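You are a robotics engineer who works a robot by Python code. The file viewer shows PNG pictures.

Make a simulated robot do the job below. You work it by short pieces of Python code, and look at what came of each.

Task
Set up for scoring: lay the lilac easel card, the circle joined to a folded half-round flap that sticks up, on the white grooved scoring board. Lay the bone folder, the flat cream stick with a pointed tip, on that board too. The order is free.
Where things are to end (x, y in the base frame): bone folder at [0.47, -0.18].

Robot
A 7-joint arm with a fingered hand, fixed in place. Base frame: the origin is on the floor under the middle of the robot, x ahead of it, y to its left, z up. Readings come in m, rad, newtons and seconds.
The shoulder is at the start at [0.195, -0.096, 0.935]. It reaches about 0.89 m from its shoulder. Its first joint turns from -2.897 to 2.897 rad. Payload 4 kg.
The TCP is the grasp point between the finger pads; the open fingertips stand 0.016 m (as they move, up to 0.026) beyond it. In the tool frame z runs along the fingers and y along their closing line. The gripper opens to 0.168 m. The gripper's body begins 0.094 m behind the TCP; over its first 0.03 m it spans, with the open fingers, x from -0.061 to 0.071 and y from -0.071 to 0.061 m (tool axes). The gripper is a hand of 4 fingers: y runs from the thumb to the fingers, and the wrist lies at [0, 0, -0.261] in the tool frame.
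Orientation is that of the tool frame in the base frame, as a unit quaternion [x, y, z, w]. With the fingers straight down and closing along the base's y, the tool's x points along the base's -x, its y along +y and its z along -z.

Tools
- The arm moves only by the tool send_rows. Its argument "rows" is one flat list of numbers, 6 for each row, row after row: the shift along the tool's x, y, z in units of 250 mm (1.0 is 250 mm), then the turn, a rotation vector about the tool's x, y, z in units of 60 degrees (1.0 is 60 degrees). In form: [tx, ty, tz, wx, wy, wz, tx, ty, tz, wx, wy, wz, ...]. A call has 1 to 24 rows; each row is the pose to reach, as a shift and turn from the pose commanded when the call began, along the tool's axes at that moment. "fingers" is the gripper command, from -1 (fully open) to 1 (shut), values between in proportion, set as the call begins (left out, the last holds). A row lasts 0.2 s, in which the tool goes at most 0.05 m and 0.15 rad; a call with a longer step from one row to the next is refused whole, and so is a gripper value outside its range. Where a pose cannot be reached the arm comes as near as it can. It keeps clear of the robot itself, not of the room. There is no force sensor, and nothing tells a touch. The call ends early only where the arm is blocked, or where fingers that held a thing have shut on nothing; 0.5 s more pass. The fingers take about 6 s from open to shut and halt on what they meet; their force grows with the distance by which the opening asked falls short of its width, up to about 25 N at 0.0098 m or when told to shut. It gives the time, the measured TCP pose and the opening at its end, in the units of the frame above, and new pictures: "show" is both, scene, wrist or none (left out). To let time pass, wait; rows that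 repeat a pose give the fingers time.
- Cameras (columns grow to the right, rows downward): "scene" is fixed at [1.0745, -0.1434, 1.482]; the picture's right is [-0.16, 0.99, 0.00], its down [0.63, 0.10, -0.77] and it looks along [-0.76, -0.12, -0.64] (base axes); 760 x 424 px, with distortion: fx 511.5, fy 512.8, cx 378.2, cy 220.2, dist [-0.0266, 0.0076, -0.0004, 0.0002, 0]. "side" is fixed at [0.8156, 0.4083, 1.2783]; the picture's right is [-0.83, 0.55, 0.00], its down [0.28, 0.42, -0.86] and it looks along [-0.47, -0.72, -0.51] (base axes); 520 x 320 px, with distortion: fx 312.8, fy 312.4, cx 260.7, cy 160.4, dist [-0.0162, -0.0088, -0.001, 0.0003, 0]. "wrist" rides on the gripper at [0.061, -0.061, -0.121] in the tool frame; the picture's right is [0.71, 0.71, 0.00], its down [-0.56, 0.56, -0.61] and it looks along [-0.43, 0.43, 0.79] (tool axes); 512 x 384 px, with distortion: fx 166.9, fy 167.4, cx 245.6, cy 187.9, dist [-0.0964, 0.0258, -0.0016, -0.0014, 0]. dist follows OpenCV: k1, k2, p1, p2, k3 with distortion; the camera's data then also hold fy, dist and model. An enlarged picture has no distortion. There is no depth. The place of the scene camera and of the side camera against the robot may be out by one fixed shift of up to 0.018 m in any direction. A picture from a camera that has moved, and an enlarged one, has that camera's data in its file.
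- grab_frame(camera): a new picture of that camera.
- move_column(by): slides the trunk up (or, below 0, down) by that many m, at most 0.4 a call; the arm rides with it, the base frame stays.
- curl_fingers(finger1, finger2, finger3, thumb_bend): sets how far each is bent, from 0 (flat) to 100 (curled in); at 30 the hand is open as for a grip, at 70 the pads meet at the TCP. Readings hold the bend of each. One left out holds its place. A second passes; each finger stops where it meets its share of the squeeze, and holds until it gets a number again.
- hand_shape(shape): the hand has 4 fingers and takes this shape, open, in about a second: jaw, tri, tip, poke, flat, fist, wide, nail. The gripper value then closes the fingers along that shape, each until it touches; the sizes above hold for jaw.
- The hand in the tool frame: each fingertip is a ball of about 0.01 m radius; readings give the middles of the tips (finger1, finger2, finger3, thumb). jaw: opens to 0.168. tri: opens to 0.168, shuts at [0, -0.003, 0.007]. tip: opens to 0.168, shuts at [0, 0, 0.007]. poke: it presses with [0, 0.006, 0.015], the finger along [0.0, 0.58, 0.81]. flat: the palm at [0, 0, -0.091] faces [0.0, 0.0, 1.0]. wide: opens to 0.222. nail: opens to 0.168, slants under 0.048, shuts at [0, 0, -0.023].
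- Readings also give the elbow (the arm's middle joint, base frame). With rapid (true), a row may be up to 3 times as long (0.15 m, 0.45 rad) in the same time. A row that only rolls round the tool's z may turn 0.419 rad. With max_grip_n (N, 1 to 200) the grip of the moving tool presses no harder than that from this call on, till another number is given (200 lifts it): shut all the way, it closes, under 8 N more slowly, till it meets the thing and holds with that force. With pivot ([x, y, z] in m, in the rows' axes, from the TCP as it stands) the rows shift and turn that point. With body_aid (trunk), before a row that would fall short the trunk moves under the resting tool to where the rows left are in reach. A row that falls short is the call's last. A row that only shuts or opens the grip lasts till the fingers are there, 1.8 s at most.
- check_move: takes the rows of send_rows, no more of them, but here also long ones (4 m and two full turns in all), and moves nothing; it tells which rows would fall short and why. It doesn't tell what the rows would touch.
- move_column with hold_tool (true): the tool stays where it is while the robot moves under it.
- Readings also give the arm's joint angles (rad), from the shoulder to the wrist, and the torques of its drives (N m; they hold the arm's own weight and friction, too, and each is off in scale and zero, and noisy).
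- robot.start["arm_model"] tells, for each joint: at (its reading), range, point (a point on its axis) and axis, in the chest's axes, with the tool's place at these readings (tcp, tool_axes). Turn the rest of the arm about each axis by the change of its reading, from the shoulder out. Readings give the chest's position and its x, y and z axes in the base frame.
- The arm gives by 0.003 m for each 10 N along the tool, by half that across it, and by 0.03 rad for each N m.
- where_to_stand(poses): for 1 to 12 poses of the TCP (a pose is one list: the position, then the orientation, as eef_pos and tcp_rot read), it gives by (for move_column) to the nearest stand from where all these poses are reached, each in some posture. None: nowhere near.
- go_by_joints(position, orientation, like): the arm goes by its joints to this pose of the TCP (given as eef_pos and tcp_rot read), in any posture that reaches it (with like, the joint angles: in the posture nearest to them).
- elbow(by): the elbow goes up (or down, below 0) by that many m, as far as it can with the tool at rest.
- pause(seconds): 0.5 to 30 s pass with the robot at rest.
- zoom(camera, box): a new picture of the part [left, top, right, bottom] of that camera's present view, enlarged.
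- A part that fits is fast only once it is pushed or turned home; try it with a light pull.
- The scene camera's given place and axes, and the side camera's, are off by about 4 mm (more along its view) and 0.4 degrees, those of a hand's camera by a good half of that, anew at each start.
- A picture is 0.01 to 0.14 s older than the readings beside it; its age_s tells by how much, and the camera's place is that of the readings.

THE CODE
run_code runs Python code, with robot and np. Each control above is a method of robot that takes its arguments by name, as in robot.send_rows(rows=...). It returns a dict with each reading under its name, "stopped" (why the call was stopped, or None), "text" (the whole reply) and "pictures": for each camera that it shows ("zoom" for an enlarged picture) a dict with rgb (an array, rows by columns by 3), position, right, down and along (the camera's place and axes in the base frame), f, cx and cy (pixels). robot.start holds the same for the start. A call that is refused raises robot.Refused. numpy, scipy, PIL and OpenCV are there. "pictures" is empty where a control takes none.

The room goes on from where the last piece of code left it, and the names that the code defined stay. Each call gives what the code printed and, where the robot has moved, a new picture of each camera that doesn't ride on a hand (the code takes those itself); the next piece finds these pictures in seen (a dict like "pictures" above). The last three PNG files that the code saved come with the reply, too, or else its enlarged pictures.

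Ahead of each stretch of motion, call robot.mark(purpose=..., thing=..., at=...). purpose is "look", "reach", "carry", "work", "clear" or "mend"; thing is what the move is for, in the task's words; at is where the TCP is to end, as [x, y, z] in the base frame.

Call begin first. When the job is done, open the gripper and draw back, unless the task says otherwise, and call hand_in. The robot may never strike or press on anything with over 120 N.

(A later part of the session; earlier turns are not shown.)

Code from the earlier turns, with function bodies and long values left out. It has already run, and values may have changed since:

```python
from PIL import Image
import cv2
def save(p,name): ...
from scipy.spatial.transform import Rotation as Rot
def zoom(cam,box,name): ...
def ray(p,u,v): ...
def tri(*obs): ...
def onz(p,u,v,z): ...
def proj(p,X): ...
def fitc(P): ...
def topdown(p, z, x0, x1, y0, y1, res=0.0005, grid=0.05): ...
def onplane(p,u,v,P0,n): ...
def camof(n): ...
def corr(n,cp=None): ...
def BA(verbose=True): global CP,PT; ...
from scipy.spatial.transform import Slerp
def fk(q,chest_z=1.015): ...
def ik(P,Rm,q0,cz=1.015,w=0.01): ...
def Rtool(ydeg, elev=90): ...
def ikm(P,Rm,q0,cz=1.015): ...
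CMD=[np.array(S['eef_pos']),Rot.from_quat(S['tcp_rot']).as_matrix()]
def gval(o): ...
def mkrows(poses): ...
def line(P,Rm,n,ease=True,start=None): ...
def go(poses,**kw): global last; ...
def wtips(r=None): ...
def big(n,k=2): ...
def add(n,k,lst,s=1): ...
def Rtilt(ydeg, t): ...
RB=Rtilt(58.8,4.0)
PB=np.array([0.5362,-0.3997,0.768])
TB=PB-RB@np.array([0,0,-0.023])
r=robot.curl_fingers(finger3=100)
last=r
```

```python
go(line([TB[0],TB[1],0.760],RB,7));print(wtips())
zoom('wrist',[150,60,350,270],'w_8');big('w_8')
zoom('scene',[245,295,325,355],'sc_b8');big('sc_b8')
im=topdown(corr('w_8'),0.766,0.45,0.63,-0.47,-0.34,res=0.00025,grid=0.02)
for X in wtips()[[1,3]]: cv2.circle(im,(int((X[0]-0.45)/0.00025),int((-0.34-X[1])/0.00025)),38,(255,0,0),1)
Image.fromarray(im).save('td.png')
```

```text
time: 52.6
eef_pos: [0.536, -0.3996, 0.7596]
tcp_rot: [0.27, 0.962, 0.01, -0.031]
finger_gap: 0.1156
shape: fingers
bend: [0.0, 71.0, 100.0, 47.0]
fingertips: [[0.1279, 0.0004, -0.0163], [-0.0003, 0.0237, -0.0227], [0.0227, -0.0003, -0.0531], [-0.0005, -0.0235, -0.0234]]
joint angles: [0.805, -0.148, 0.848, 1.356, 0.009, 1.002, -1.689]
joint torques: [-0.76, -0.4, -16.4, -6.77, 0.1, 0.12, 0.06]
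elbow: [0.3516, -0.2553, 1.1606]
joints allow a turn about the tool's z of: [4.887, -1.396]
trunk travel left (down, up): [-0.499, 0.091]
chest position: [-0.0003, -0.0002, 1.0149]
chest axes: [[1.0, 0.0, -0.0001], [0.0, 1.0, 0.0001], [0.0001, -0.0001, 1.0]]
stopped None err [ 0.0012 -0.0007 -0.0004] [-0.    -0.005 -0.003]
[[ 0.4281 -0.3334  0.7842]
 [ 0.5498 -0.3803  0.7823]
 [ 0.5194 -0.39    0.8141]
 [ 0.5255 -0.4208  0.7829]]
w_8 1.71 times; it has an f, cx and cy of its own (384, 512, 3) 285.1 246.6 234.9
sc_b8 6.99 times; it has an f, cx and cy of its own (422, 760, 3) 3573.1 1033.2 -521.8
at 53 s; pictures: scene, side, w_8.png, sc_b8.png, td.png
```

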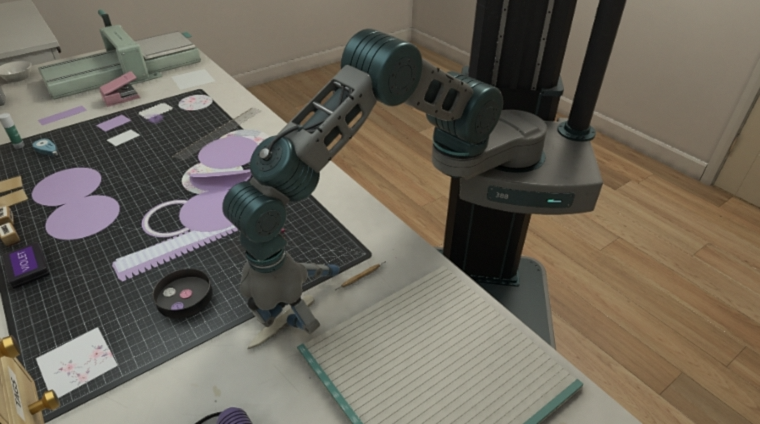

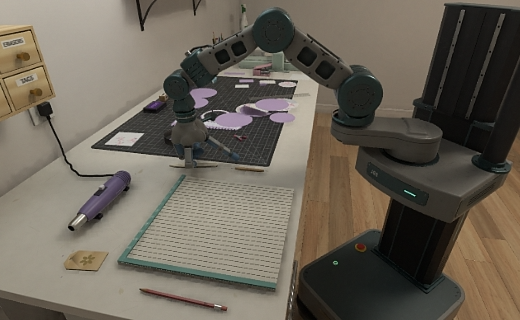

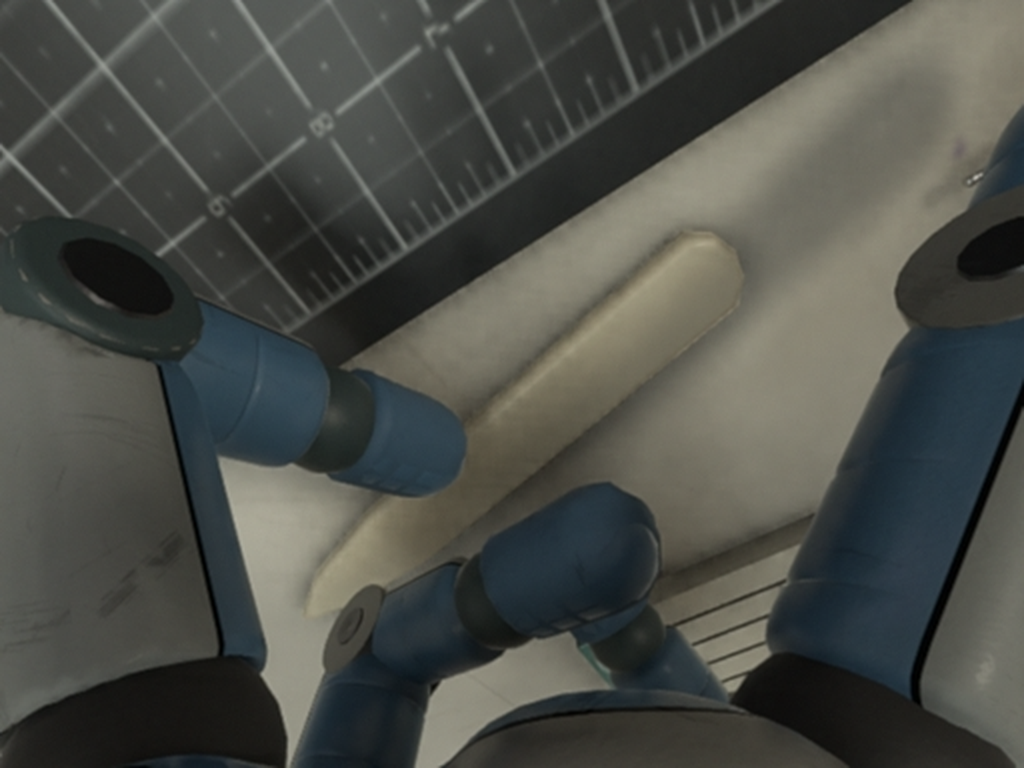

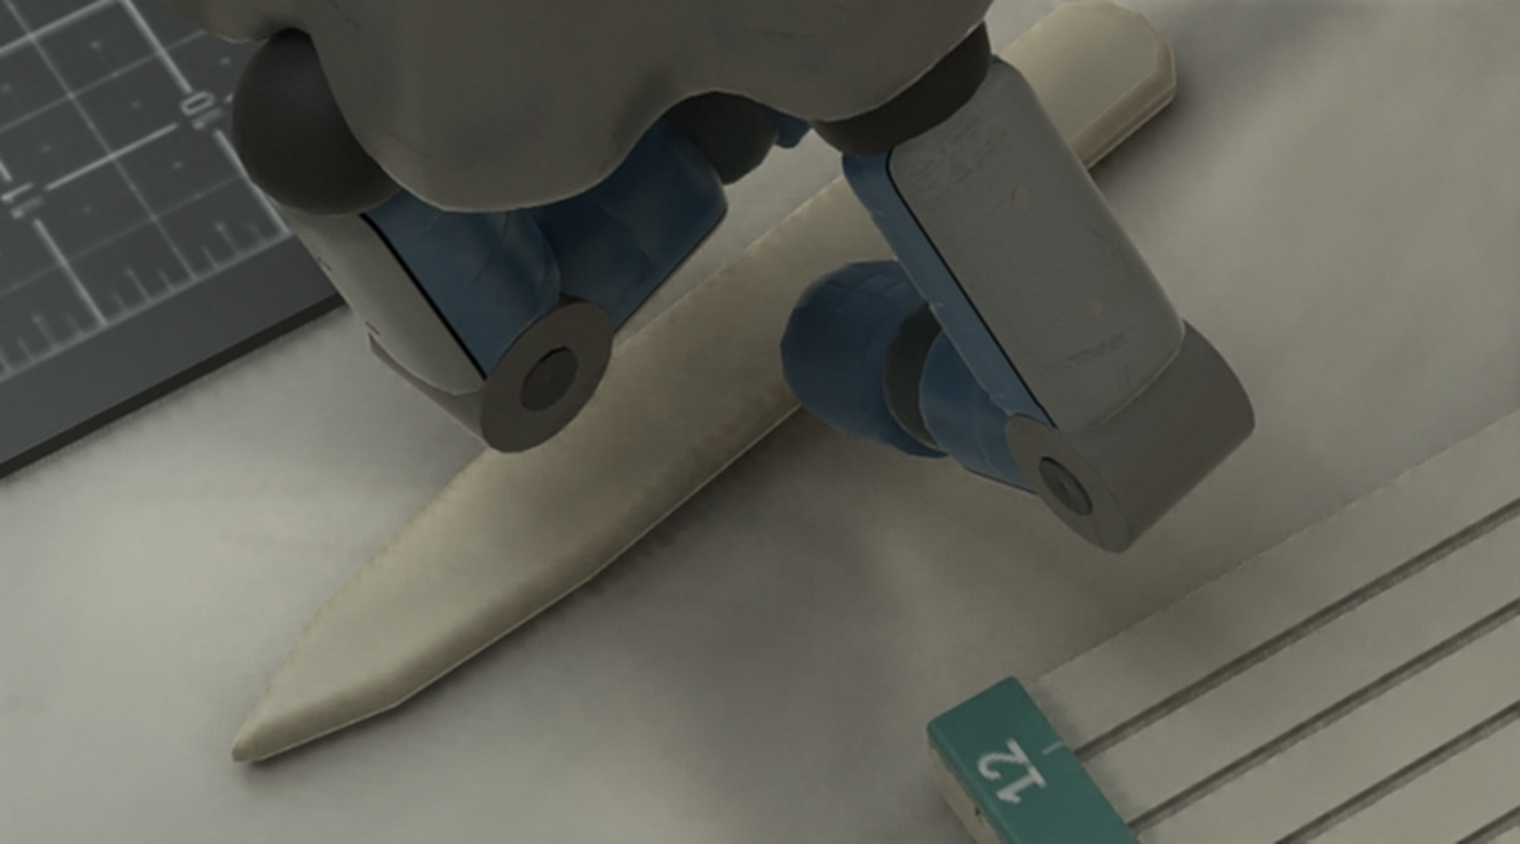

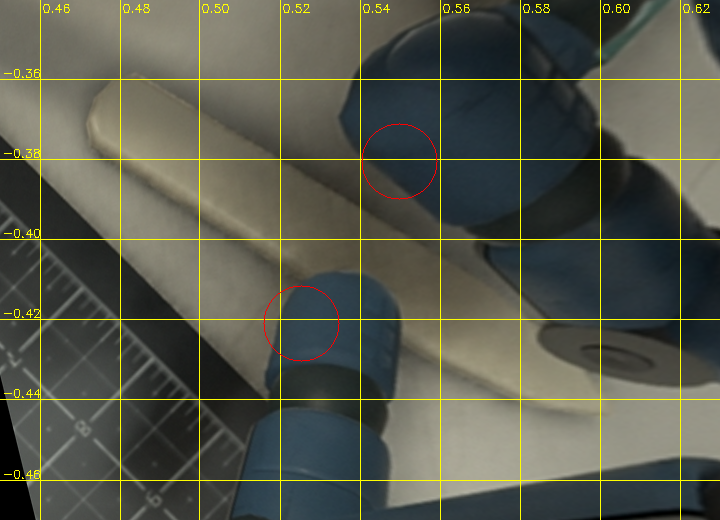

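```python
tq1=np.array(last['joint torques'])
TB2=TB+np.array([-0.0008,0.0016,0])
go(line([TB2[0],TB2[1],0.7470],RB,4),max_grip_n=10);print(wtips(),np.array(last['joint torques'])-tq1)
r=robot.curl_fingers(finger2=80,thumb_bend=80);last=r;print(r['time'],r['eef_pos'],r['bend'],r['fingertips']);print(wtips(),np.array(last['joint torques'])-tq1)
zoom('wrist',[150,60,350,270],'w_9');big('w_9')
zoom('scene',[245,295,325,355],'sc_b9');big('sc_b9')
```

```text
time: 53.7
eef_pos: [0.5329, -0.3994, 0.7479]
tcp_rot: [0.27, 0.962, 0.01, -0.032]
finger_gap: 0.1175
shape: fingers
bend: [0.0, 71.0, 100.0, 47.0]
fingertips: [[0.1297, -0.0001, -0.0185], [-0.0003, 0.0237, -0.0227], [0.0227, -0.0003, -0.0531], [-0.0005, -0.0235, -0.0234]]
joint angles: [0.805, -0.148, 0.869, 1.367, 0.007, 0.97, -1.688]
joint torques: [-0.5, -0.51, -16.76, -6.5, 0.08, -0.01, 0.05]
elbow: [0.3532, -0.2578, 1.158]
joints allow a turn about the tool's z of: [4.887, -1.396]
trunk travel left (down, up): [-0.499, 0.091]
chest position: [-0.0003, -0.0003, 1.0149]
chest axes: [[1.0, 0.0, -0.0001], [0.0, 1.0, 0.0002], [0.0001, -0.0002, 1.0]]
stopped None err [-0.0011 -0.0021  0.0009] [ 0.    -0.003 -0.003]
[[ 0.4234 -0.3328  0.775 ]
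 [ 0.5468 -0.3801  0.7706]
 [ 0.5164 -0.3898  0.8024]
 [ 0.5224 -0.4206  0.7712]] [ 0.26 -0.11 -0.36  0.27 -0.02 -0.13 -0.01]
55.0 [0.5335, -0.4002, 0.7501] [0.0, 71.0, 100.0, 56.0] [[0.1297, -0.0001, -0.0185], [-0.0001, 0.0205, -0.0181], [0.0227, -0.0003, -0.0531], [-0.0004, -0.0139, -0.018]]
[[ 0.4241 -0.3331  0.7764]
 [ 0.5452 -0.3834  0.7682]
 [ 0.5167 -0.3903  0.8045]
 [ 0.5275 -0.4128  0.768 ]] [-1.43 -1.45  3.7   2.35 -0.74 -0.21 -0.04]
w_9 1.71 times; it has an f, cx and cy of its own (384, 512, 3) 285.1 246.6 234.9
sc_b9 6.99 times; it has an f, cx and cy of its own (422, 760, 3) 3573.1 1033.2 -521.8
at 55 s; pictures: scene, side, w_9.png, sc_b9.png
```

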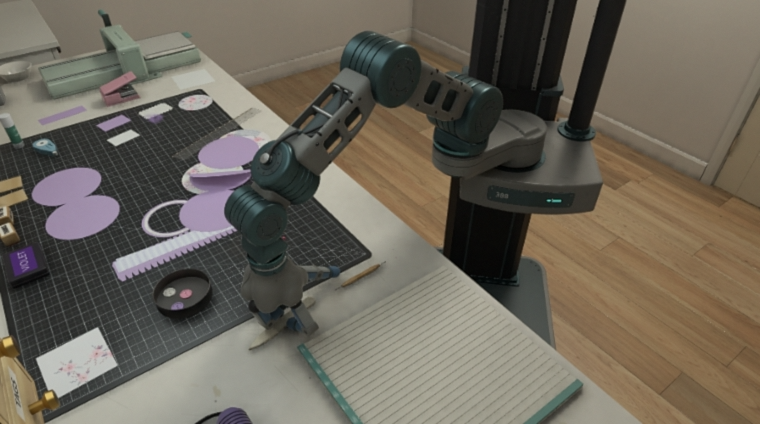

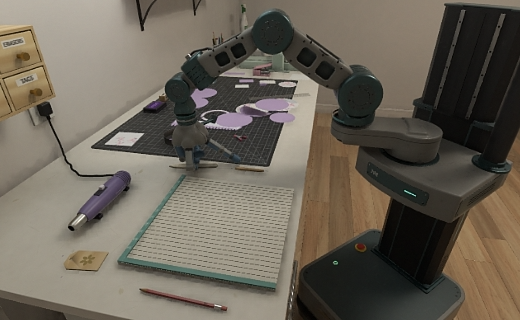

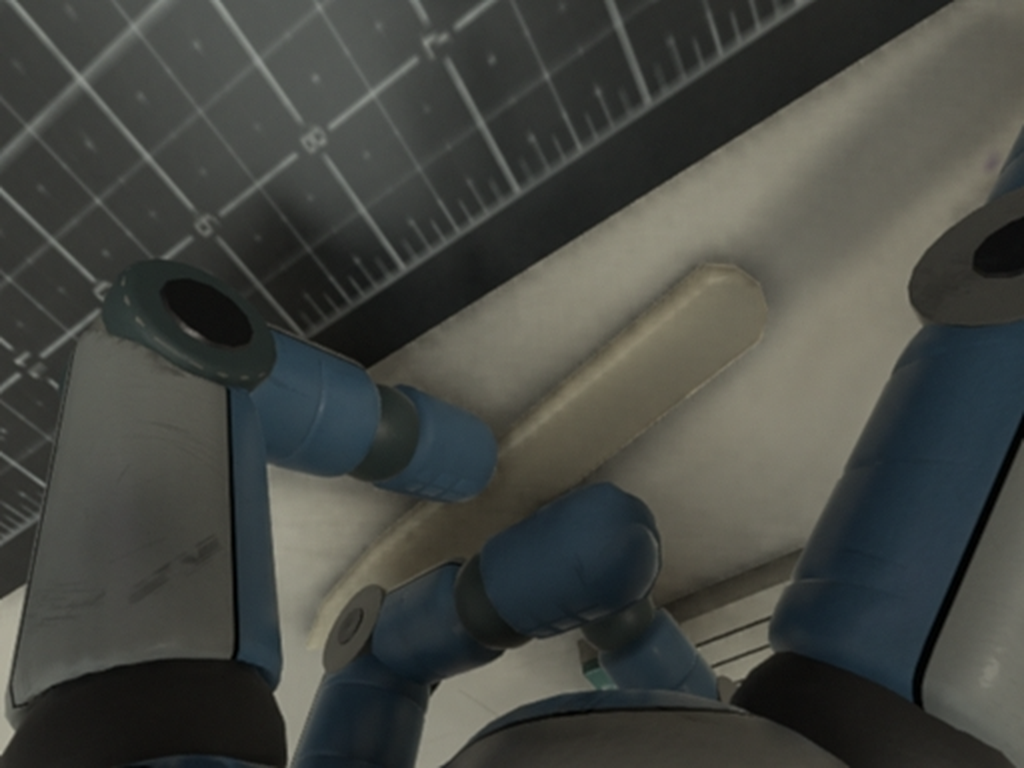

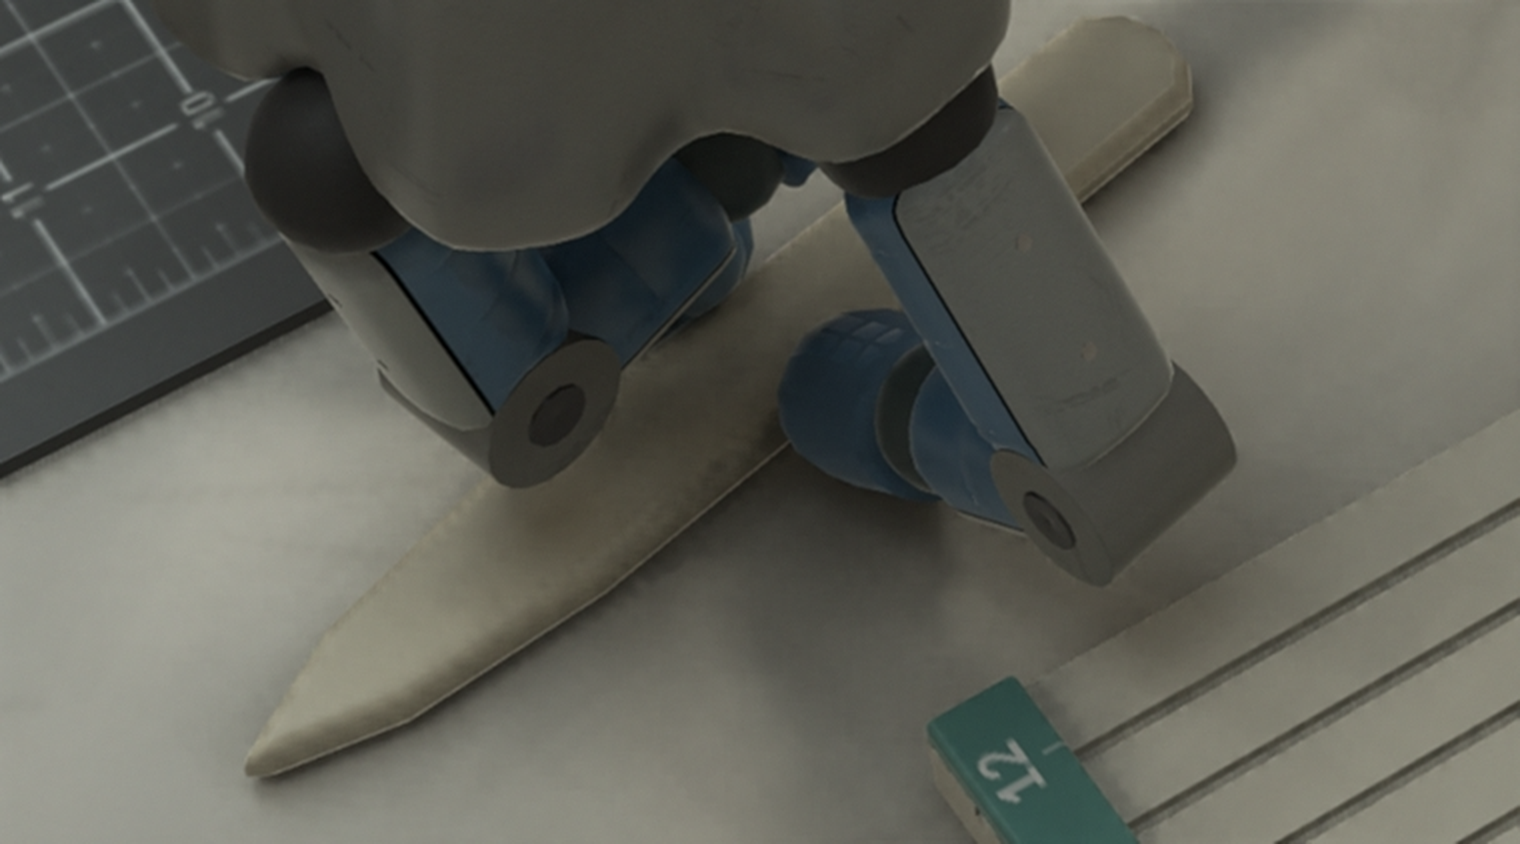

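```python
robot.mark(purpose='carry',thing='bone folder',at=[0.463,-0.178,0.759])
go([(np.array([TB2[0],TB2[1],z]),RB) for z in (0.750,0.755,0.762,0.769)]);print(wtips())
zoom('wrist',[150,60,350,270],'w_10');big('w_10')
zoom('side',[155,135,235,180],'sd_b10');big('sd_b10')
zoom('scene',[245,290,325,350],'sc_b10');big('sc_b10')
```

```text
time: 56.5
eef_pos: [0.5338, -0.3974, 0.7701]
tcp_rot: [0.267, 0.963, 0.01, -0.033]
finger_gap: 0.1161
shape: fingers
bend: [0.0, 72.0, 100.0, 58.0]
fingertips: [[0.1297, -0.0001, -0.0185], [-0.001, 0.0176, -0.017], [0.0227, -0.0003, -0.0531], [-0.0007, -0.0129, -0.0163]]
joint angles: [0.803, -0.147, 0.827, 1.356, 0.012, 1.03, -1.695]
joint torques: [0.09, -0.47, -16.36, -6.71, 0.04, 0.12, 0.01]
elbow: [0.3483, -0.2518, 1.165]
joints allow a turn about the tool's z of: [4.887, -1.396]
trunk travel left (down, up): [-0.499, 0.091]
chest position: [-0.0009, -0.0004, 1.0137]
chest axes: [[1.0, 0.0003, 0.0], [-0.0003, 1.0, 0.0001], [0.0, -0.0001, 1.0]]
stopped None err [-0.0002 -0.0001  0.0011] [ 0.001 -0.002  0.004]
[[ 0.4239 -0.3315  0.7975]
 [ 0.5447 -0.3835  0.787 ]
 [ 0.5173 -0.388   0.8246]
 [ 0.5287 -0.4094  0.7863]]
w_10 1.71 times; it has an f, cx and cy of its own (384, 512, 3) 285.1 246.6 234.9
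sd_b10 6.48 times; it has an f, cx and cy of its own (321, 520, 3) 2027.0 686.3 178.9
sc_b10 6.99 times; it has an f, cx and cy of its own (422, 760, 3) 3573.1 1032.6 -486.8
at 56 s; pictures: scene, side, w_10.png, sd_b10.png, sc_b10.png
```

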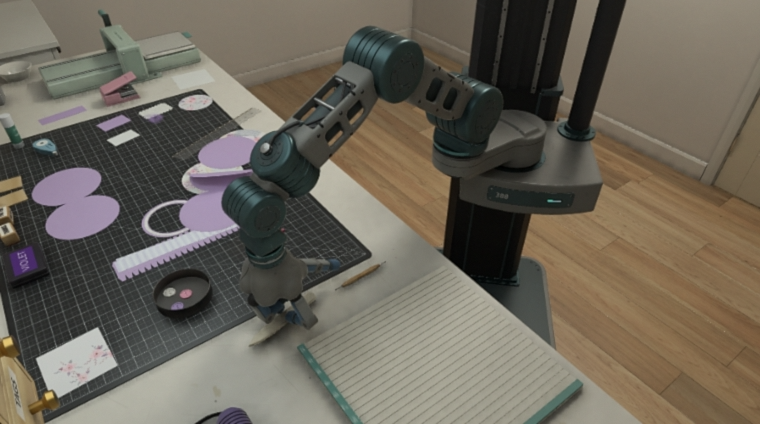

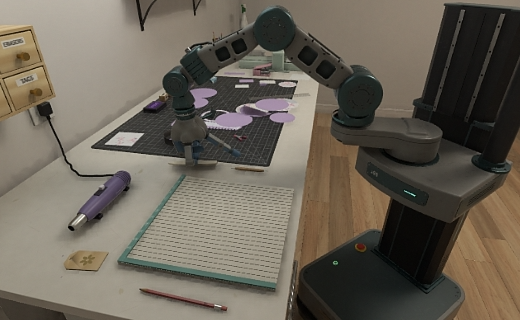

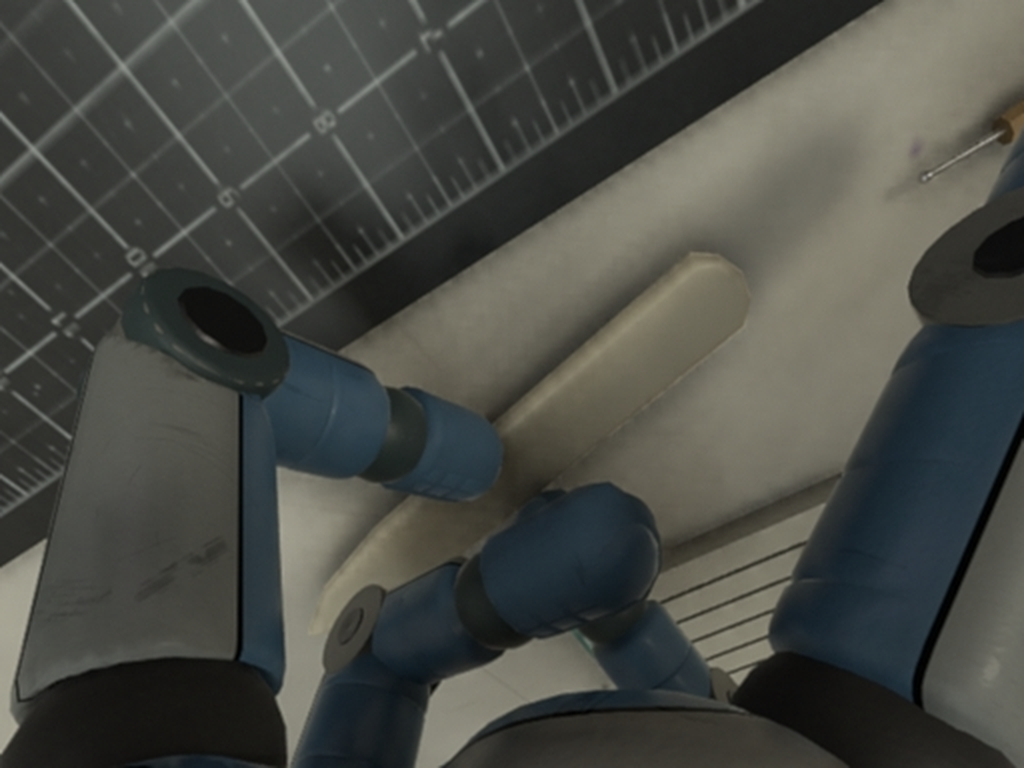

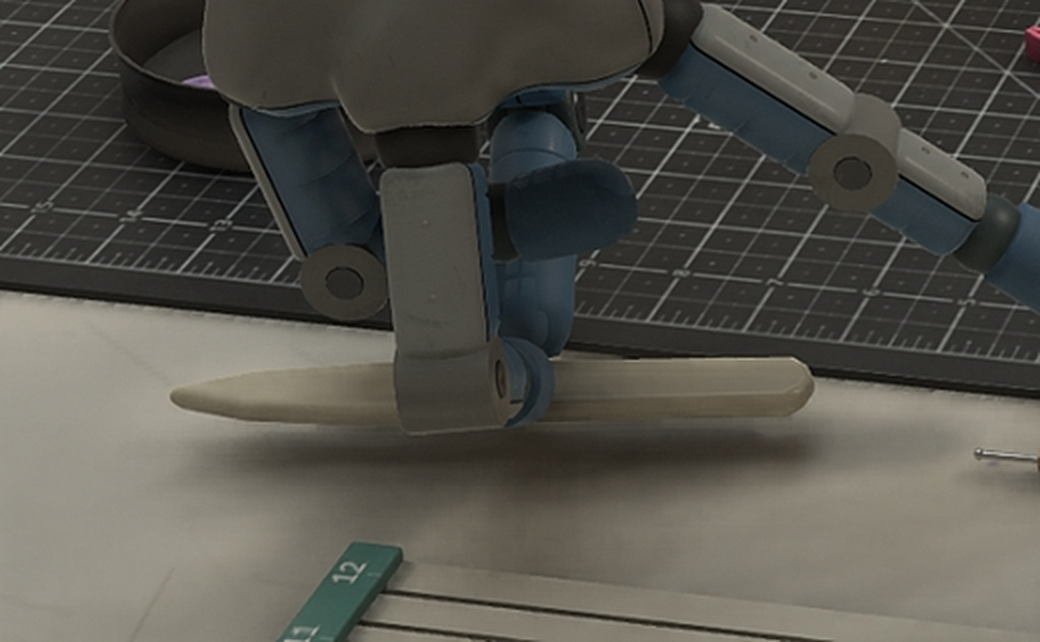

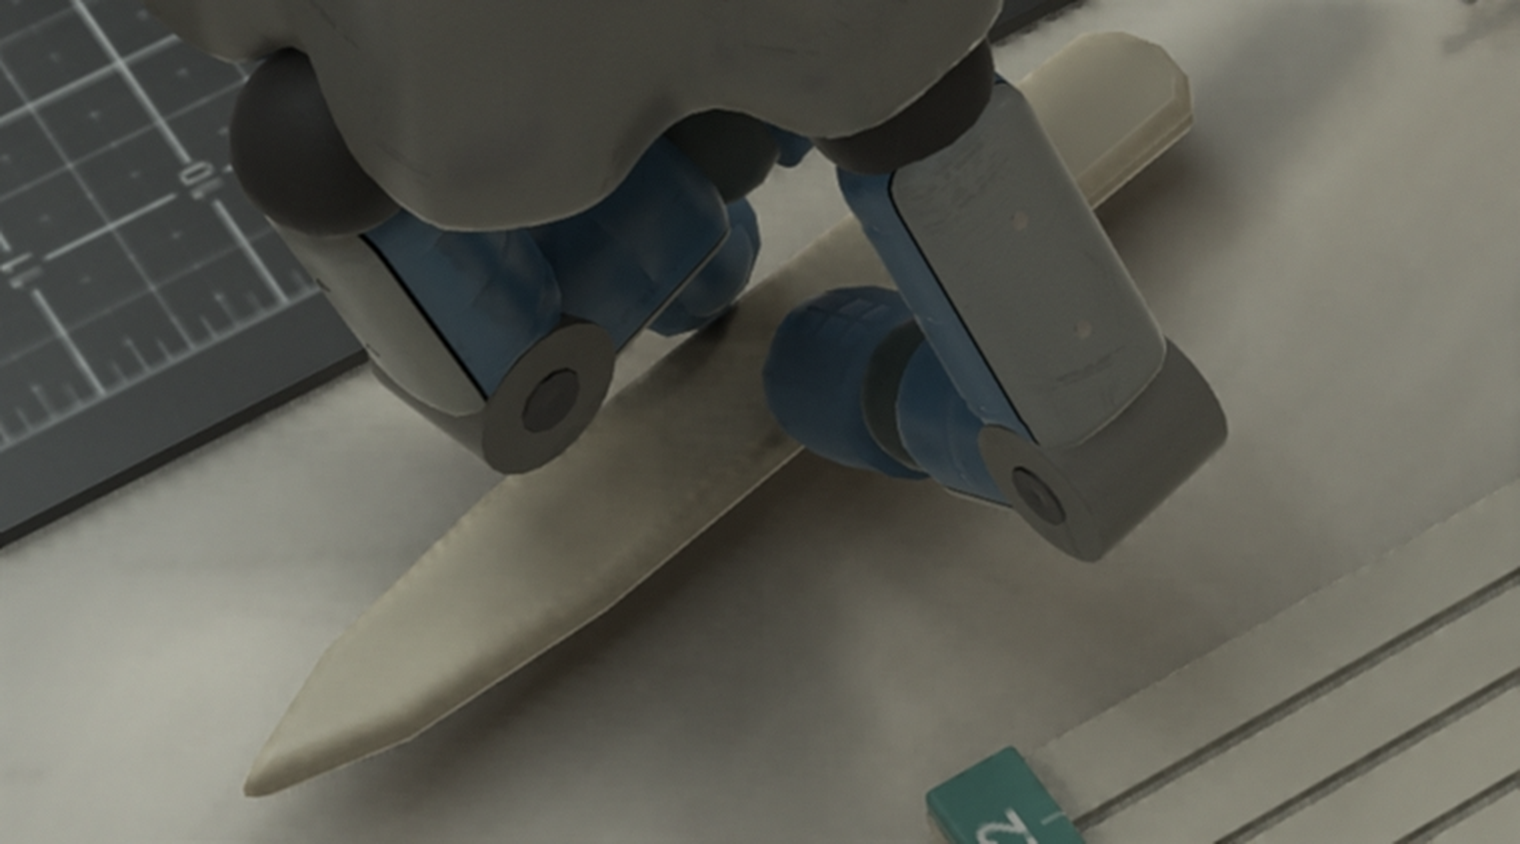

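```python
def t2(*obs): return tri(*[(corr(n),(u+0.5)/2-0.5,(v+0.5)/2-0.5) for n,u,v in obs])
a=t2(('w_10',311,631),('sd_b10',172,397),('sc_b10',247,790));print('tip now',a)
b=t2(('w_10',737,273),('sd_b10',812,385),('sc_b10',1170,65));print('end now',b)
print('tip on table',t2(('w_3',332,530),('sd_b3',187,421),('sc_b3',381,625)))
print('end on table',t2(('w_3',698,212),('sd_b3',818,408),('sc_b3',1032,117)))
```

```text
tip now (array([ 0.6077, -0.4381,  0.7755]), [0.0009, 0.001, 0.0002])
end now (array([ 0.478 , -0.3588,  0.7748]), [0.0005, 0.0005, 0.0007])
tip on table (array([ 0.6031, -0.4448,  0.7631]), [0.0003, 0.0005, 0.0006])
end on table (array([ 0.4745, -0.365 ,  0.7637]), [0.0005, 0.0008, 0.0009])
at 56 s; pictures: none, as the robot has not moved
```

```python
RB2=Rtilt(45.3,4.0)
P0=CMD[0].copy();P1=np.array([0.4636,-0.179,0.7665])
sl=Slerp([0,1],Rot.from_matrix([RB,RB2]));N=14;path=[]
zs=[0.775,0.779,0.780,0.780,0.780,0.780,0.780,0.779,0.778,0.776,0.774,0.771,0.768,0.7660]
for i in range(1,N+1):
    t=min(1,i/13);s=3*t*t-2*t**3;P=P0+(P1-P0)*s;P[2]=zs[i-1];path.append((P,sl(s).as_matrix()))
print(robot.check_move(rows=mkrows(path))['text'])
go(path);print(wtips())
zoom('wrist',[150,60,350,270],'w_11');big('w_11')
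zoom('side',[195,160,295,215],'sd_b11');big('sd_b11')
zoom('scene',[340,270,450,365],'sc_b11');big('sc_b11')
```

```text
every row is in reach
fingertips at the last pose, as now bent (base frame): [[0.371, -0.09, 0.795], [0.476, -0.168, 0.784], [0.449, -0.166, 0.821], [0.455, -0.189, 0.783]]
time: 59.6
eef_pos: [0.462, -0.1795, 0.7677]
tcp_rot: [0.378, 0.925, 0.014, -0.032]
finger_gap: 0.1161
shape: fingers
bend: [0.0, 72.0, 100.0, 58.0]
fingertips: [[0.1297, -0.0001, -0.0185], [-0.001, 0.0176, -0.017], [0.0227, -0.0003, -0.0531], [-0.0007, -0.0129, -0.0163]]
joint angles: [0.602, -0.255, 0.316, 2.278, -0.037, 0.611, -1.122]
joint torques: [-0.85, -0.77, -9.82, -4.36, 0.03, 0.02, 0.07]
elbow: [0.3068, -0.1353, 1.2518]
joints allow a turn about the tool's z of: [4.538, -2.094]
trunk travel left (down, up): [-0.499, 0.091]
chest position: [-0.001, -0.0003, 1.0137]
chest axes: [[1.0, 0.0, 0.0001], [0.0, 1.0, 0.0], [-0.0001, 0.0, 1.0]]
stopped None err [-0.0016 -0.0005  0.0017] [ 0.001 -0.001  0.004]
[[ 0.3705 -0.0899  0.7952]
 [ 0.4759 -0.1685  0.7846]
 [ 0.4482 -0.1665  0.8223]
 [ 0.4543 -0.19    0.7839]]
w_11 1.71 times; it has an f, cx and cy of its own (384, 512, 3) 285.1 246.6 234.9
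sd_b11 5.19 times; it has an f, cx and cy of its own (321, 520, 3) 1623.3 341.6 19.2
sc_b11 4.43 times; it has an f, cx and cy of its own (422, 760, 3) 2266.3 305.3 -220.4
at 60 s; pictures: scene, side, w_11.png, sd_b11.png, sc_b11.png
```

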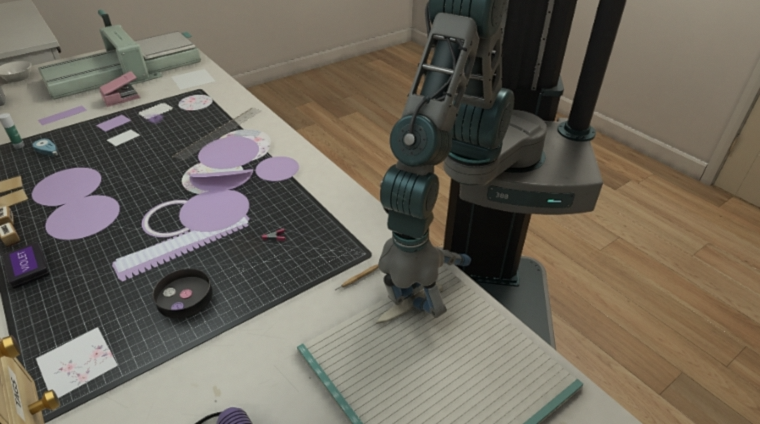

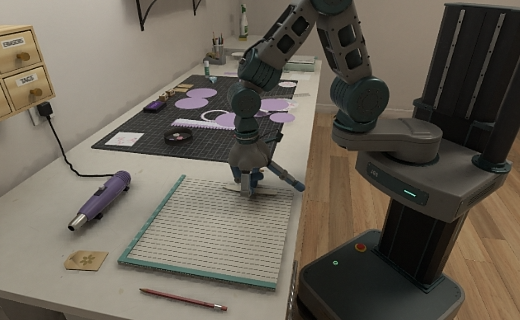

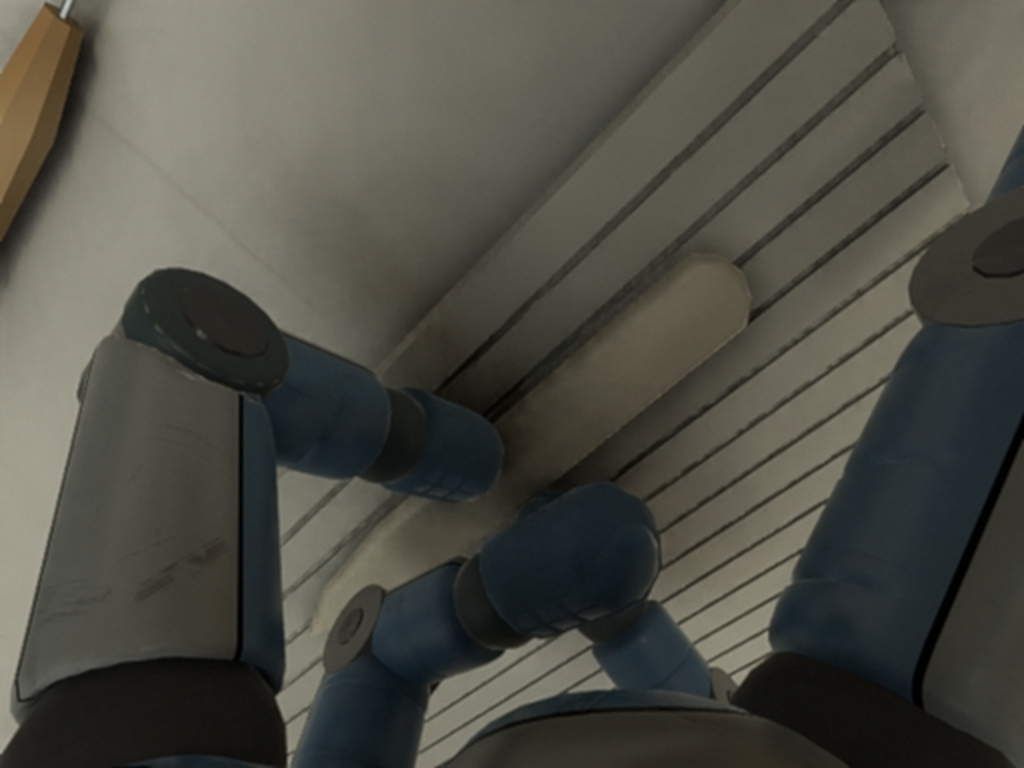

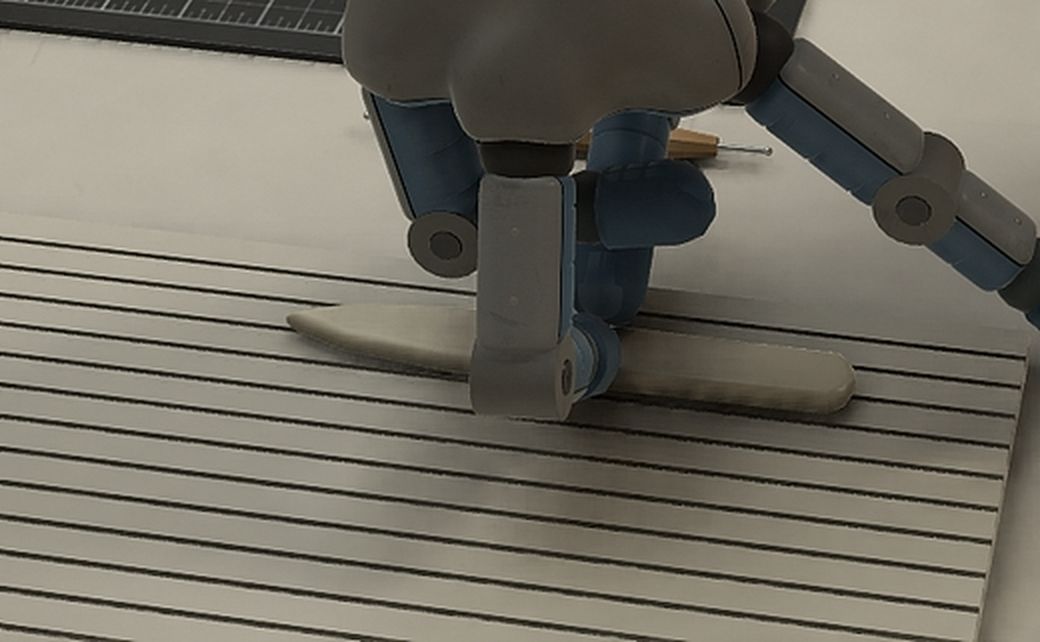

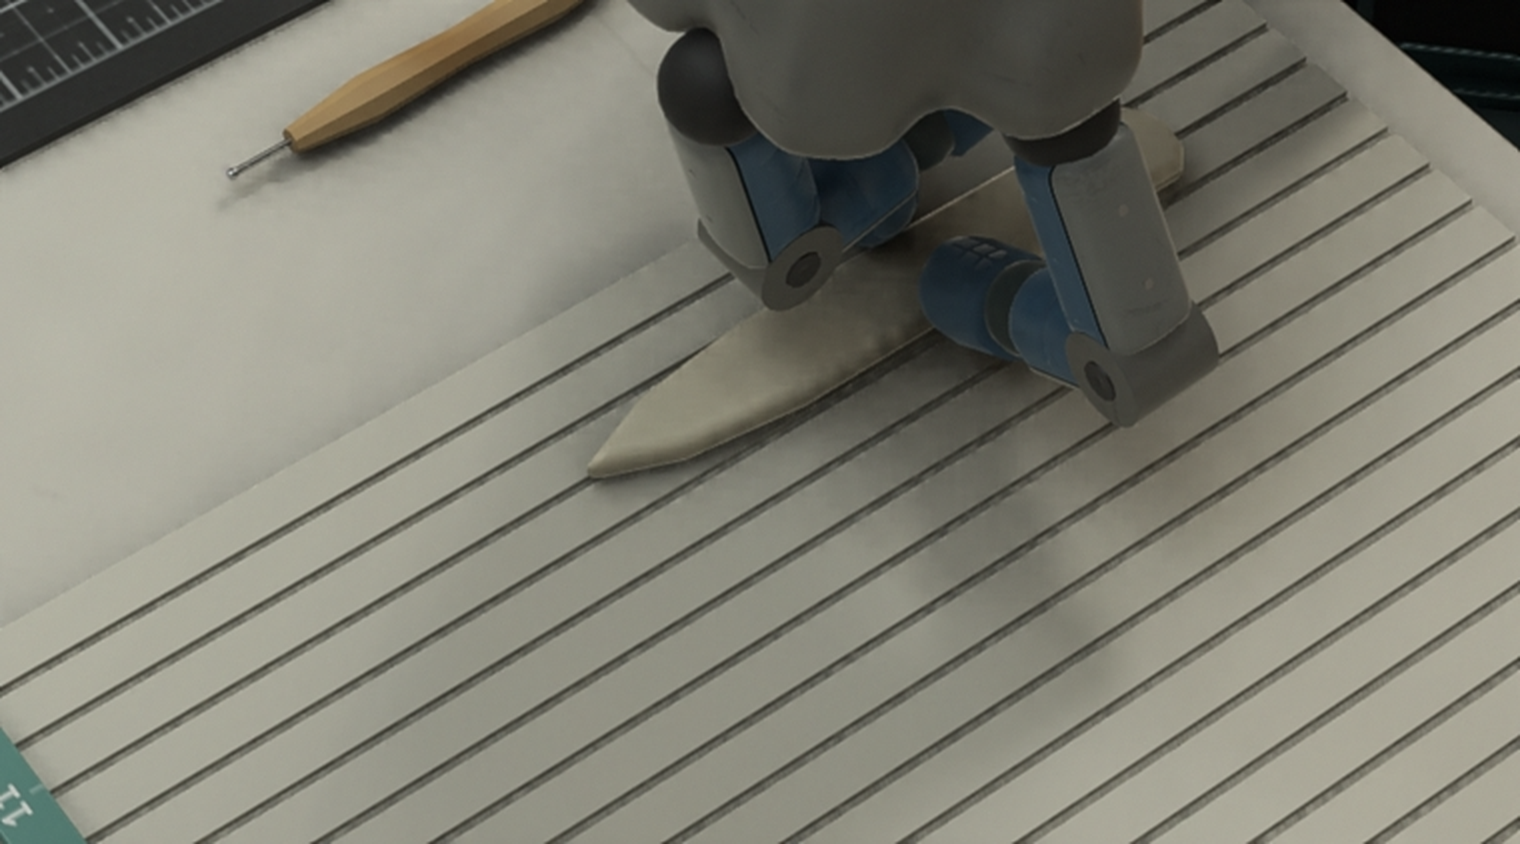

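```python
a=t2(('w_11',311,631),('sd_b11',287,319),('sc_b11',590,471));b=t2(('w_11',737,273),('sd_b11',854,382));print(a,b,(a[0]+b[0])/2)
dz=float(np.clip(0.7715-(a[0][2]+b[0][2])/2,-0.003,-0.0005));print(dz)
go([(CMD[0]+[0,0,dz],RB2)],max_grip_n=3)
robot.mark(purpose='clear',thing='bone folder',at=[0.46,-0.18,0.83])
r=robot.curl_fingers(finger3=93);last=r;print(r['time'],r['eef_pos'],r['bend'],r['fingertips'])
zoom('wrist',[150,60,350,270],'w_12');big('w_12')
```

```text
(array([ 0.5246, -0.2363,  0.7727]), [0.0004, 0.0005, 0.0001]) (array([ 0.4168, -0.1303,  0.7735]), [0.0002, 0.0002]) [ 0.4707 -0.1833  0.7731]
-0.0016000000000000458
time: 59.9
eef_pos: [0.4619, -0.1795, 0.7673]
tcp_rot: [0.378, 0.925, 0.014, -0.032]
finger_gap: 0.1166
shape: fingers
bend: [0.0, 72.0, 100.0, 58.0]
fingertips: [[0.131, -0.0005, -0.0199], [-0.0001, 0.0182, -0.017], [0.0227, -0.0003, -0.0531], [-0.0007, -0.0129, -0.0163]]
joint angles: [0.602, -0.255, 0.318, 2.278, -0.037, 0.609, -1.122]
joint torques: [-0.31, -0.65, -8.29, -4.15, -0.11, -0.18, -0.01]
elbow: [0.306, -0.1333, 1.2526]
joints allow a turn about the tool's z of: [4.538, -2.094]
trunk travel left (down, up): [-0.499, 0.091]
chest position: [-0.0011, -0.0003, 1.0138]
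chest axes: [[1.0, -0.0001, 0.0002], [0.0001, 1.0, 0.0], [-0.0002, 0.0, 1.0]]
stopped None err [-0.0017 -0.0005  0.0029] [ 0.001 -0.001  0.004]
60.8 [0.462, -0.1795, 0.7676] [0.0, 72.0, 98.0, 58.0] [[0.131, -0.0005, -0.0199], [-0.0002, 0.0174, -0.0163], [0.0221, 0.0, -0.0487], [-0.0007, -0.0129, -0.0163]]
w_12 1.71 times; it has an f, cx and cy of its own (384, 512, 3) 285.1 246.6 234.9
at 61 s; pictures: scene, side, w_12.png
```

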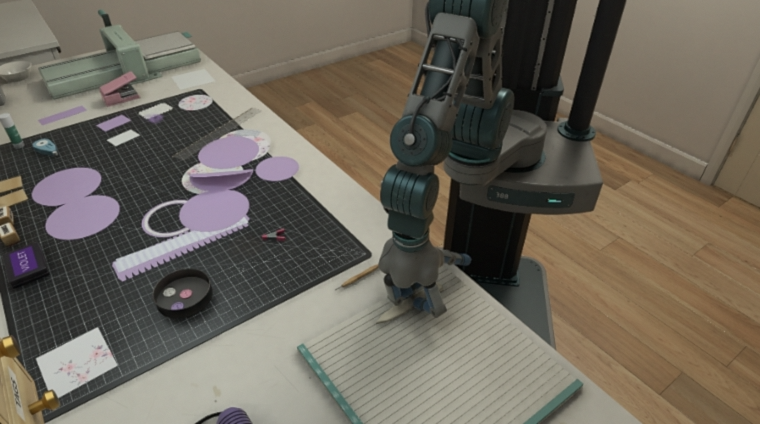

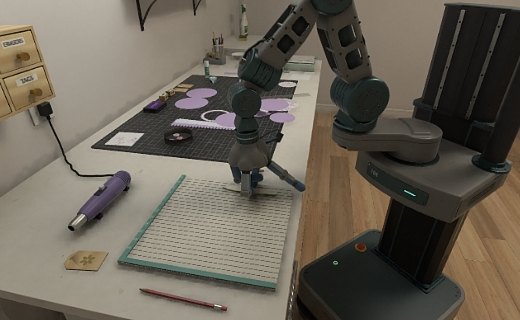

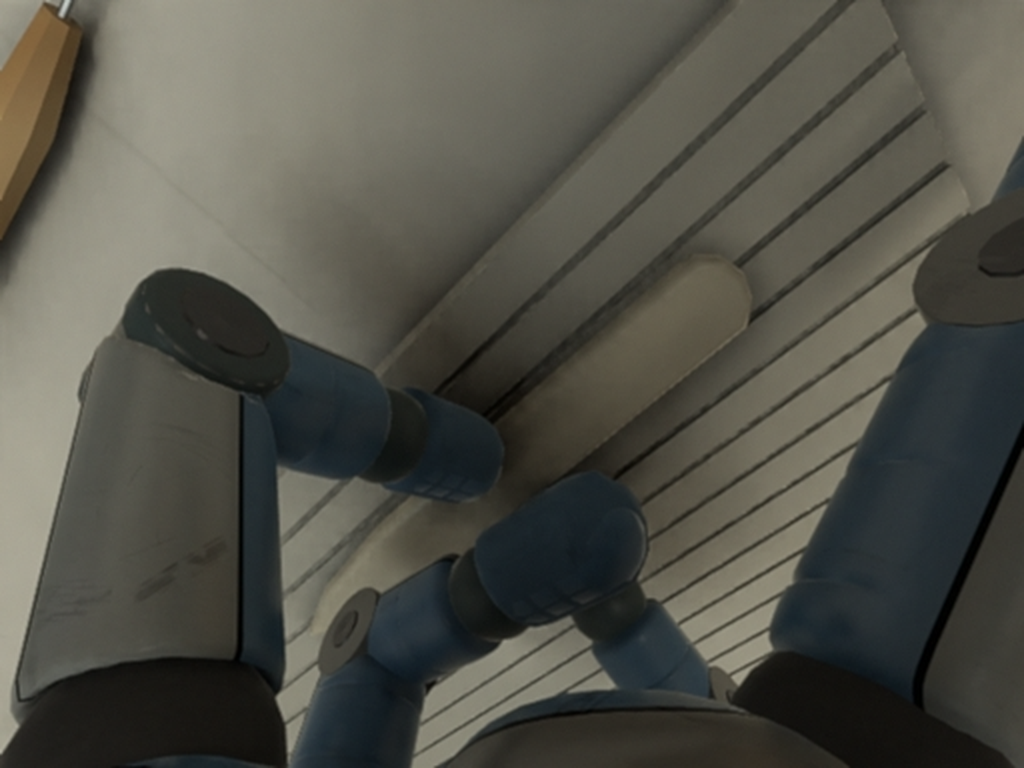

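```python
r=robot.curl_fingers(finger2=20,thumb_bend=20);last=r;print(r['time'],r['eef_pos'],r['bend'],r['fingertips'],r['joint torques']);print(wtips())
zoom('wrist',[150,60,350,270],'w_12');big('w_12')
zoom('scene',[340,270,450,365],'sc_b12');big('sc_b12')
zoom('scene',[170,155,270,240],'sc_card2')
```

```text
62.1 [0.4629, -0.1789, 0.7665] [0.0, 70.0, 96.0, 56.0] [[0.131, -0.0005, -0.0199], [-0.0007, 0.0215, -0.0152], [0.0221, 0.0001, -0.0442], [0.0005, -0.0183, -0.0127]] [-0.37, -0.17, -8.94, -4.14, 0.41, 0.17, 0.04]
[[ 0.37   -0.089   0.7955]
 [ 0.4792 -0.1648  0.7817]
 [ 0.4493 -0.1656  0.8121]
 [ 0.4504 -0.1923  0.7792]]
w_12 1.71 times; it has an f, cx and cy of its own (384, 512, 3) 285.1 246.6 234.9
sc_b12 4.43 times; it has an f, cx and cy of its own (422, 760, 3) 2266.3 305.3 -220.4
sc_card2 4.95 times; it has an f, cx and cy of its own (422, 760, 3) 2532.9 1166.2 323.1
at 62 s; pictures: scene, side, w_12.png, sc_b12.png, sc_card2.png
```

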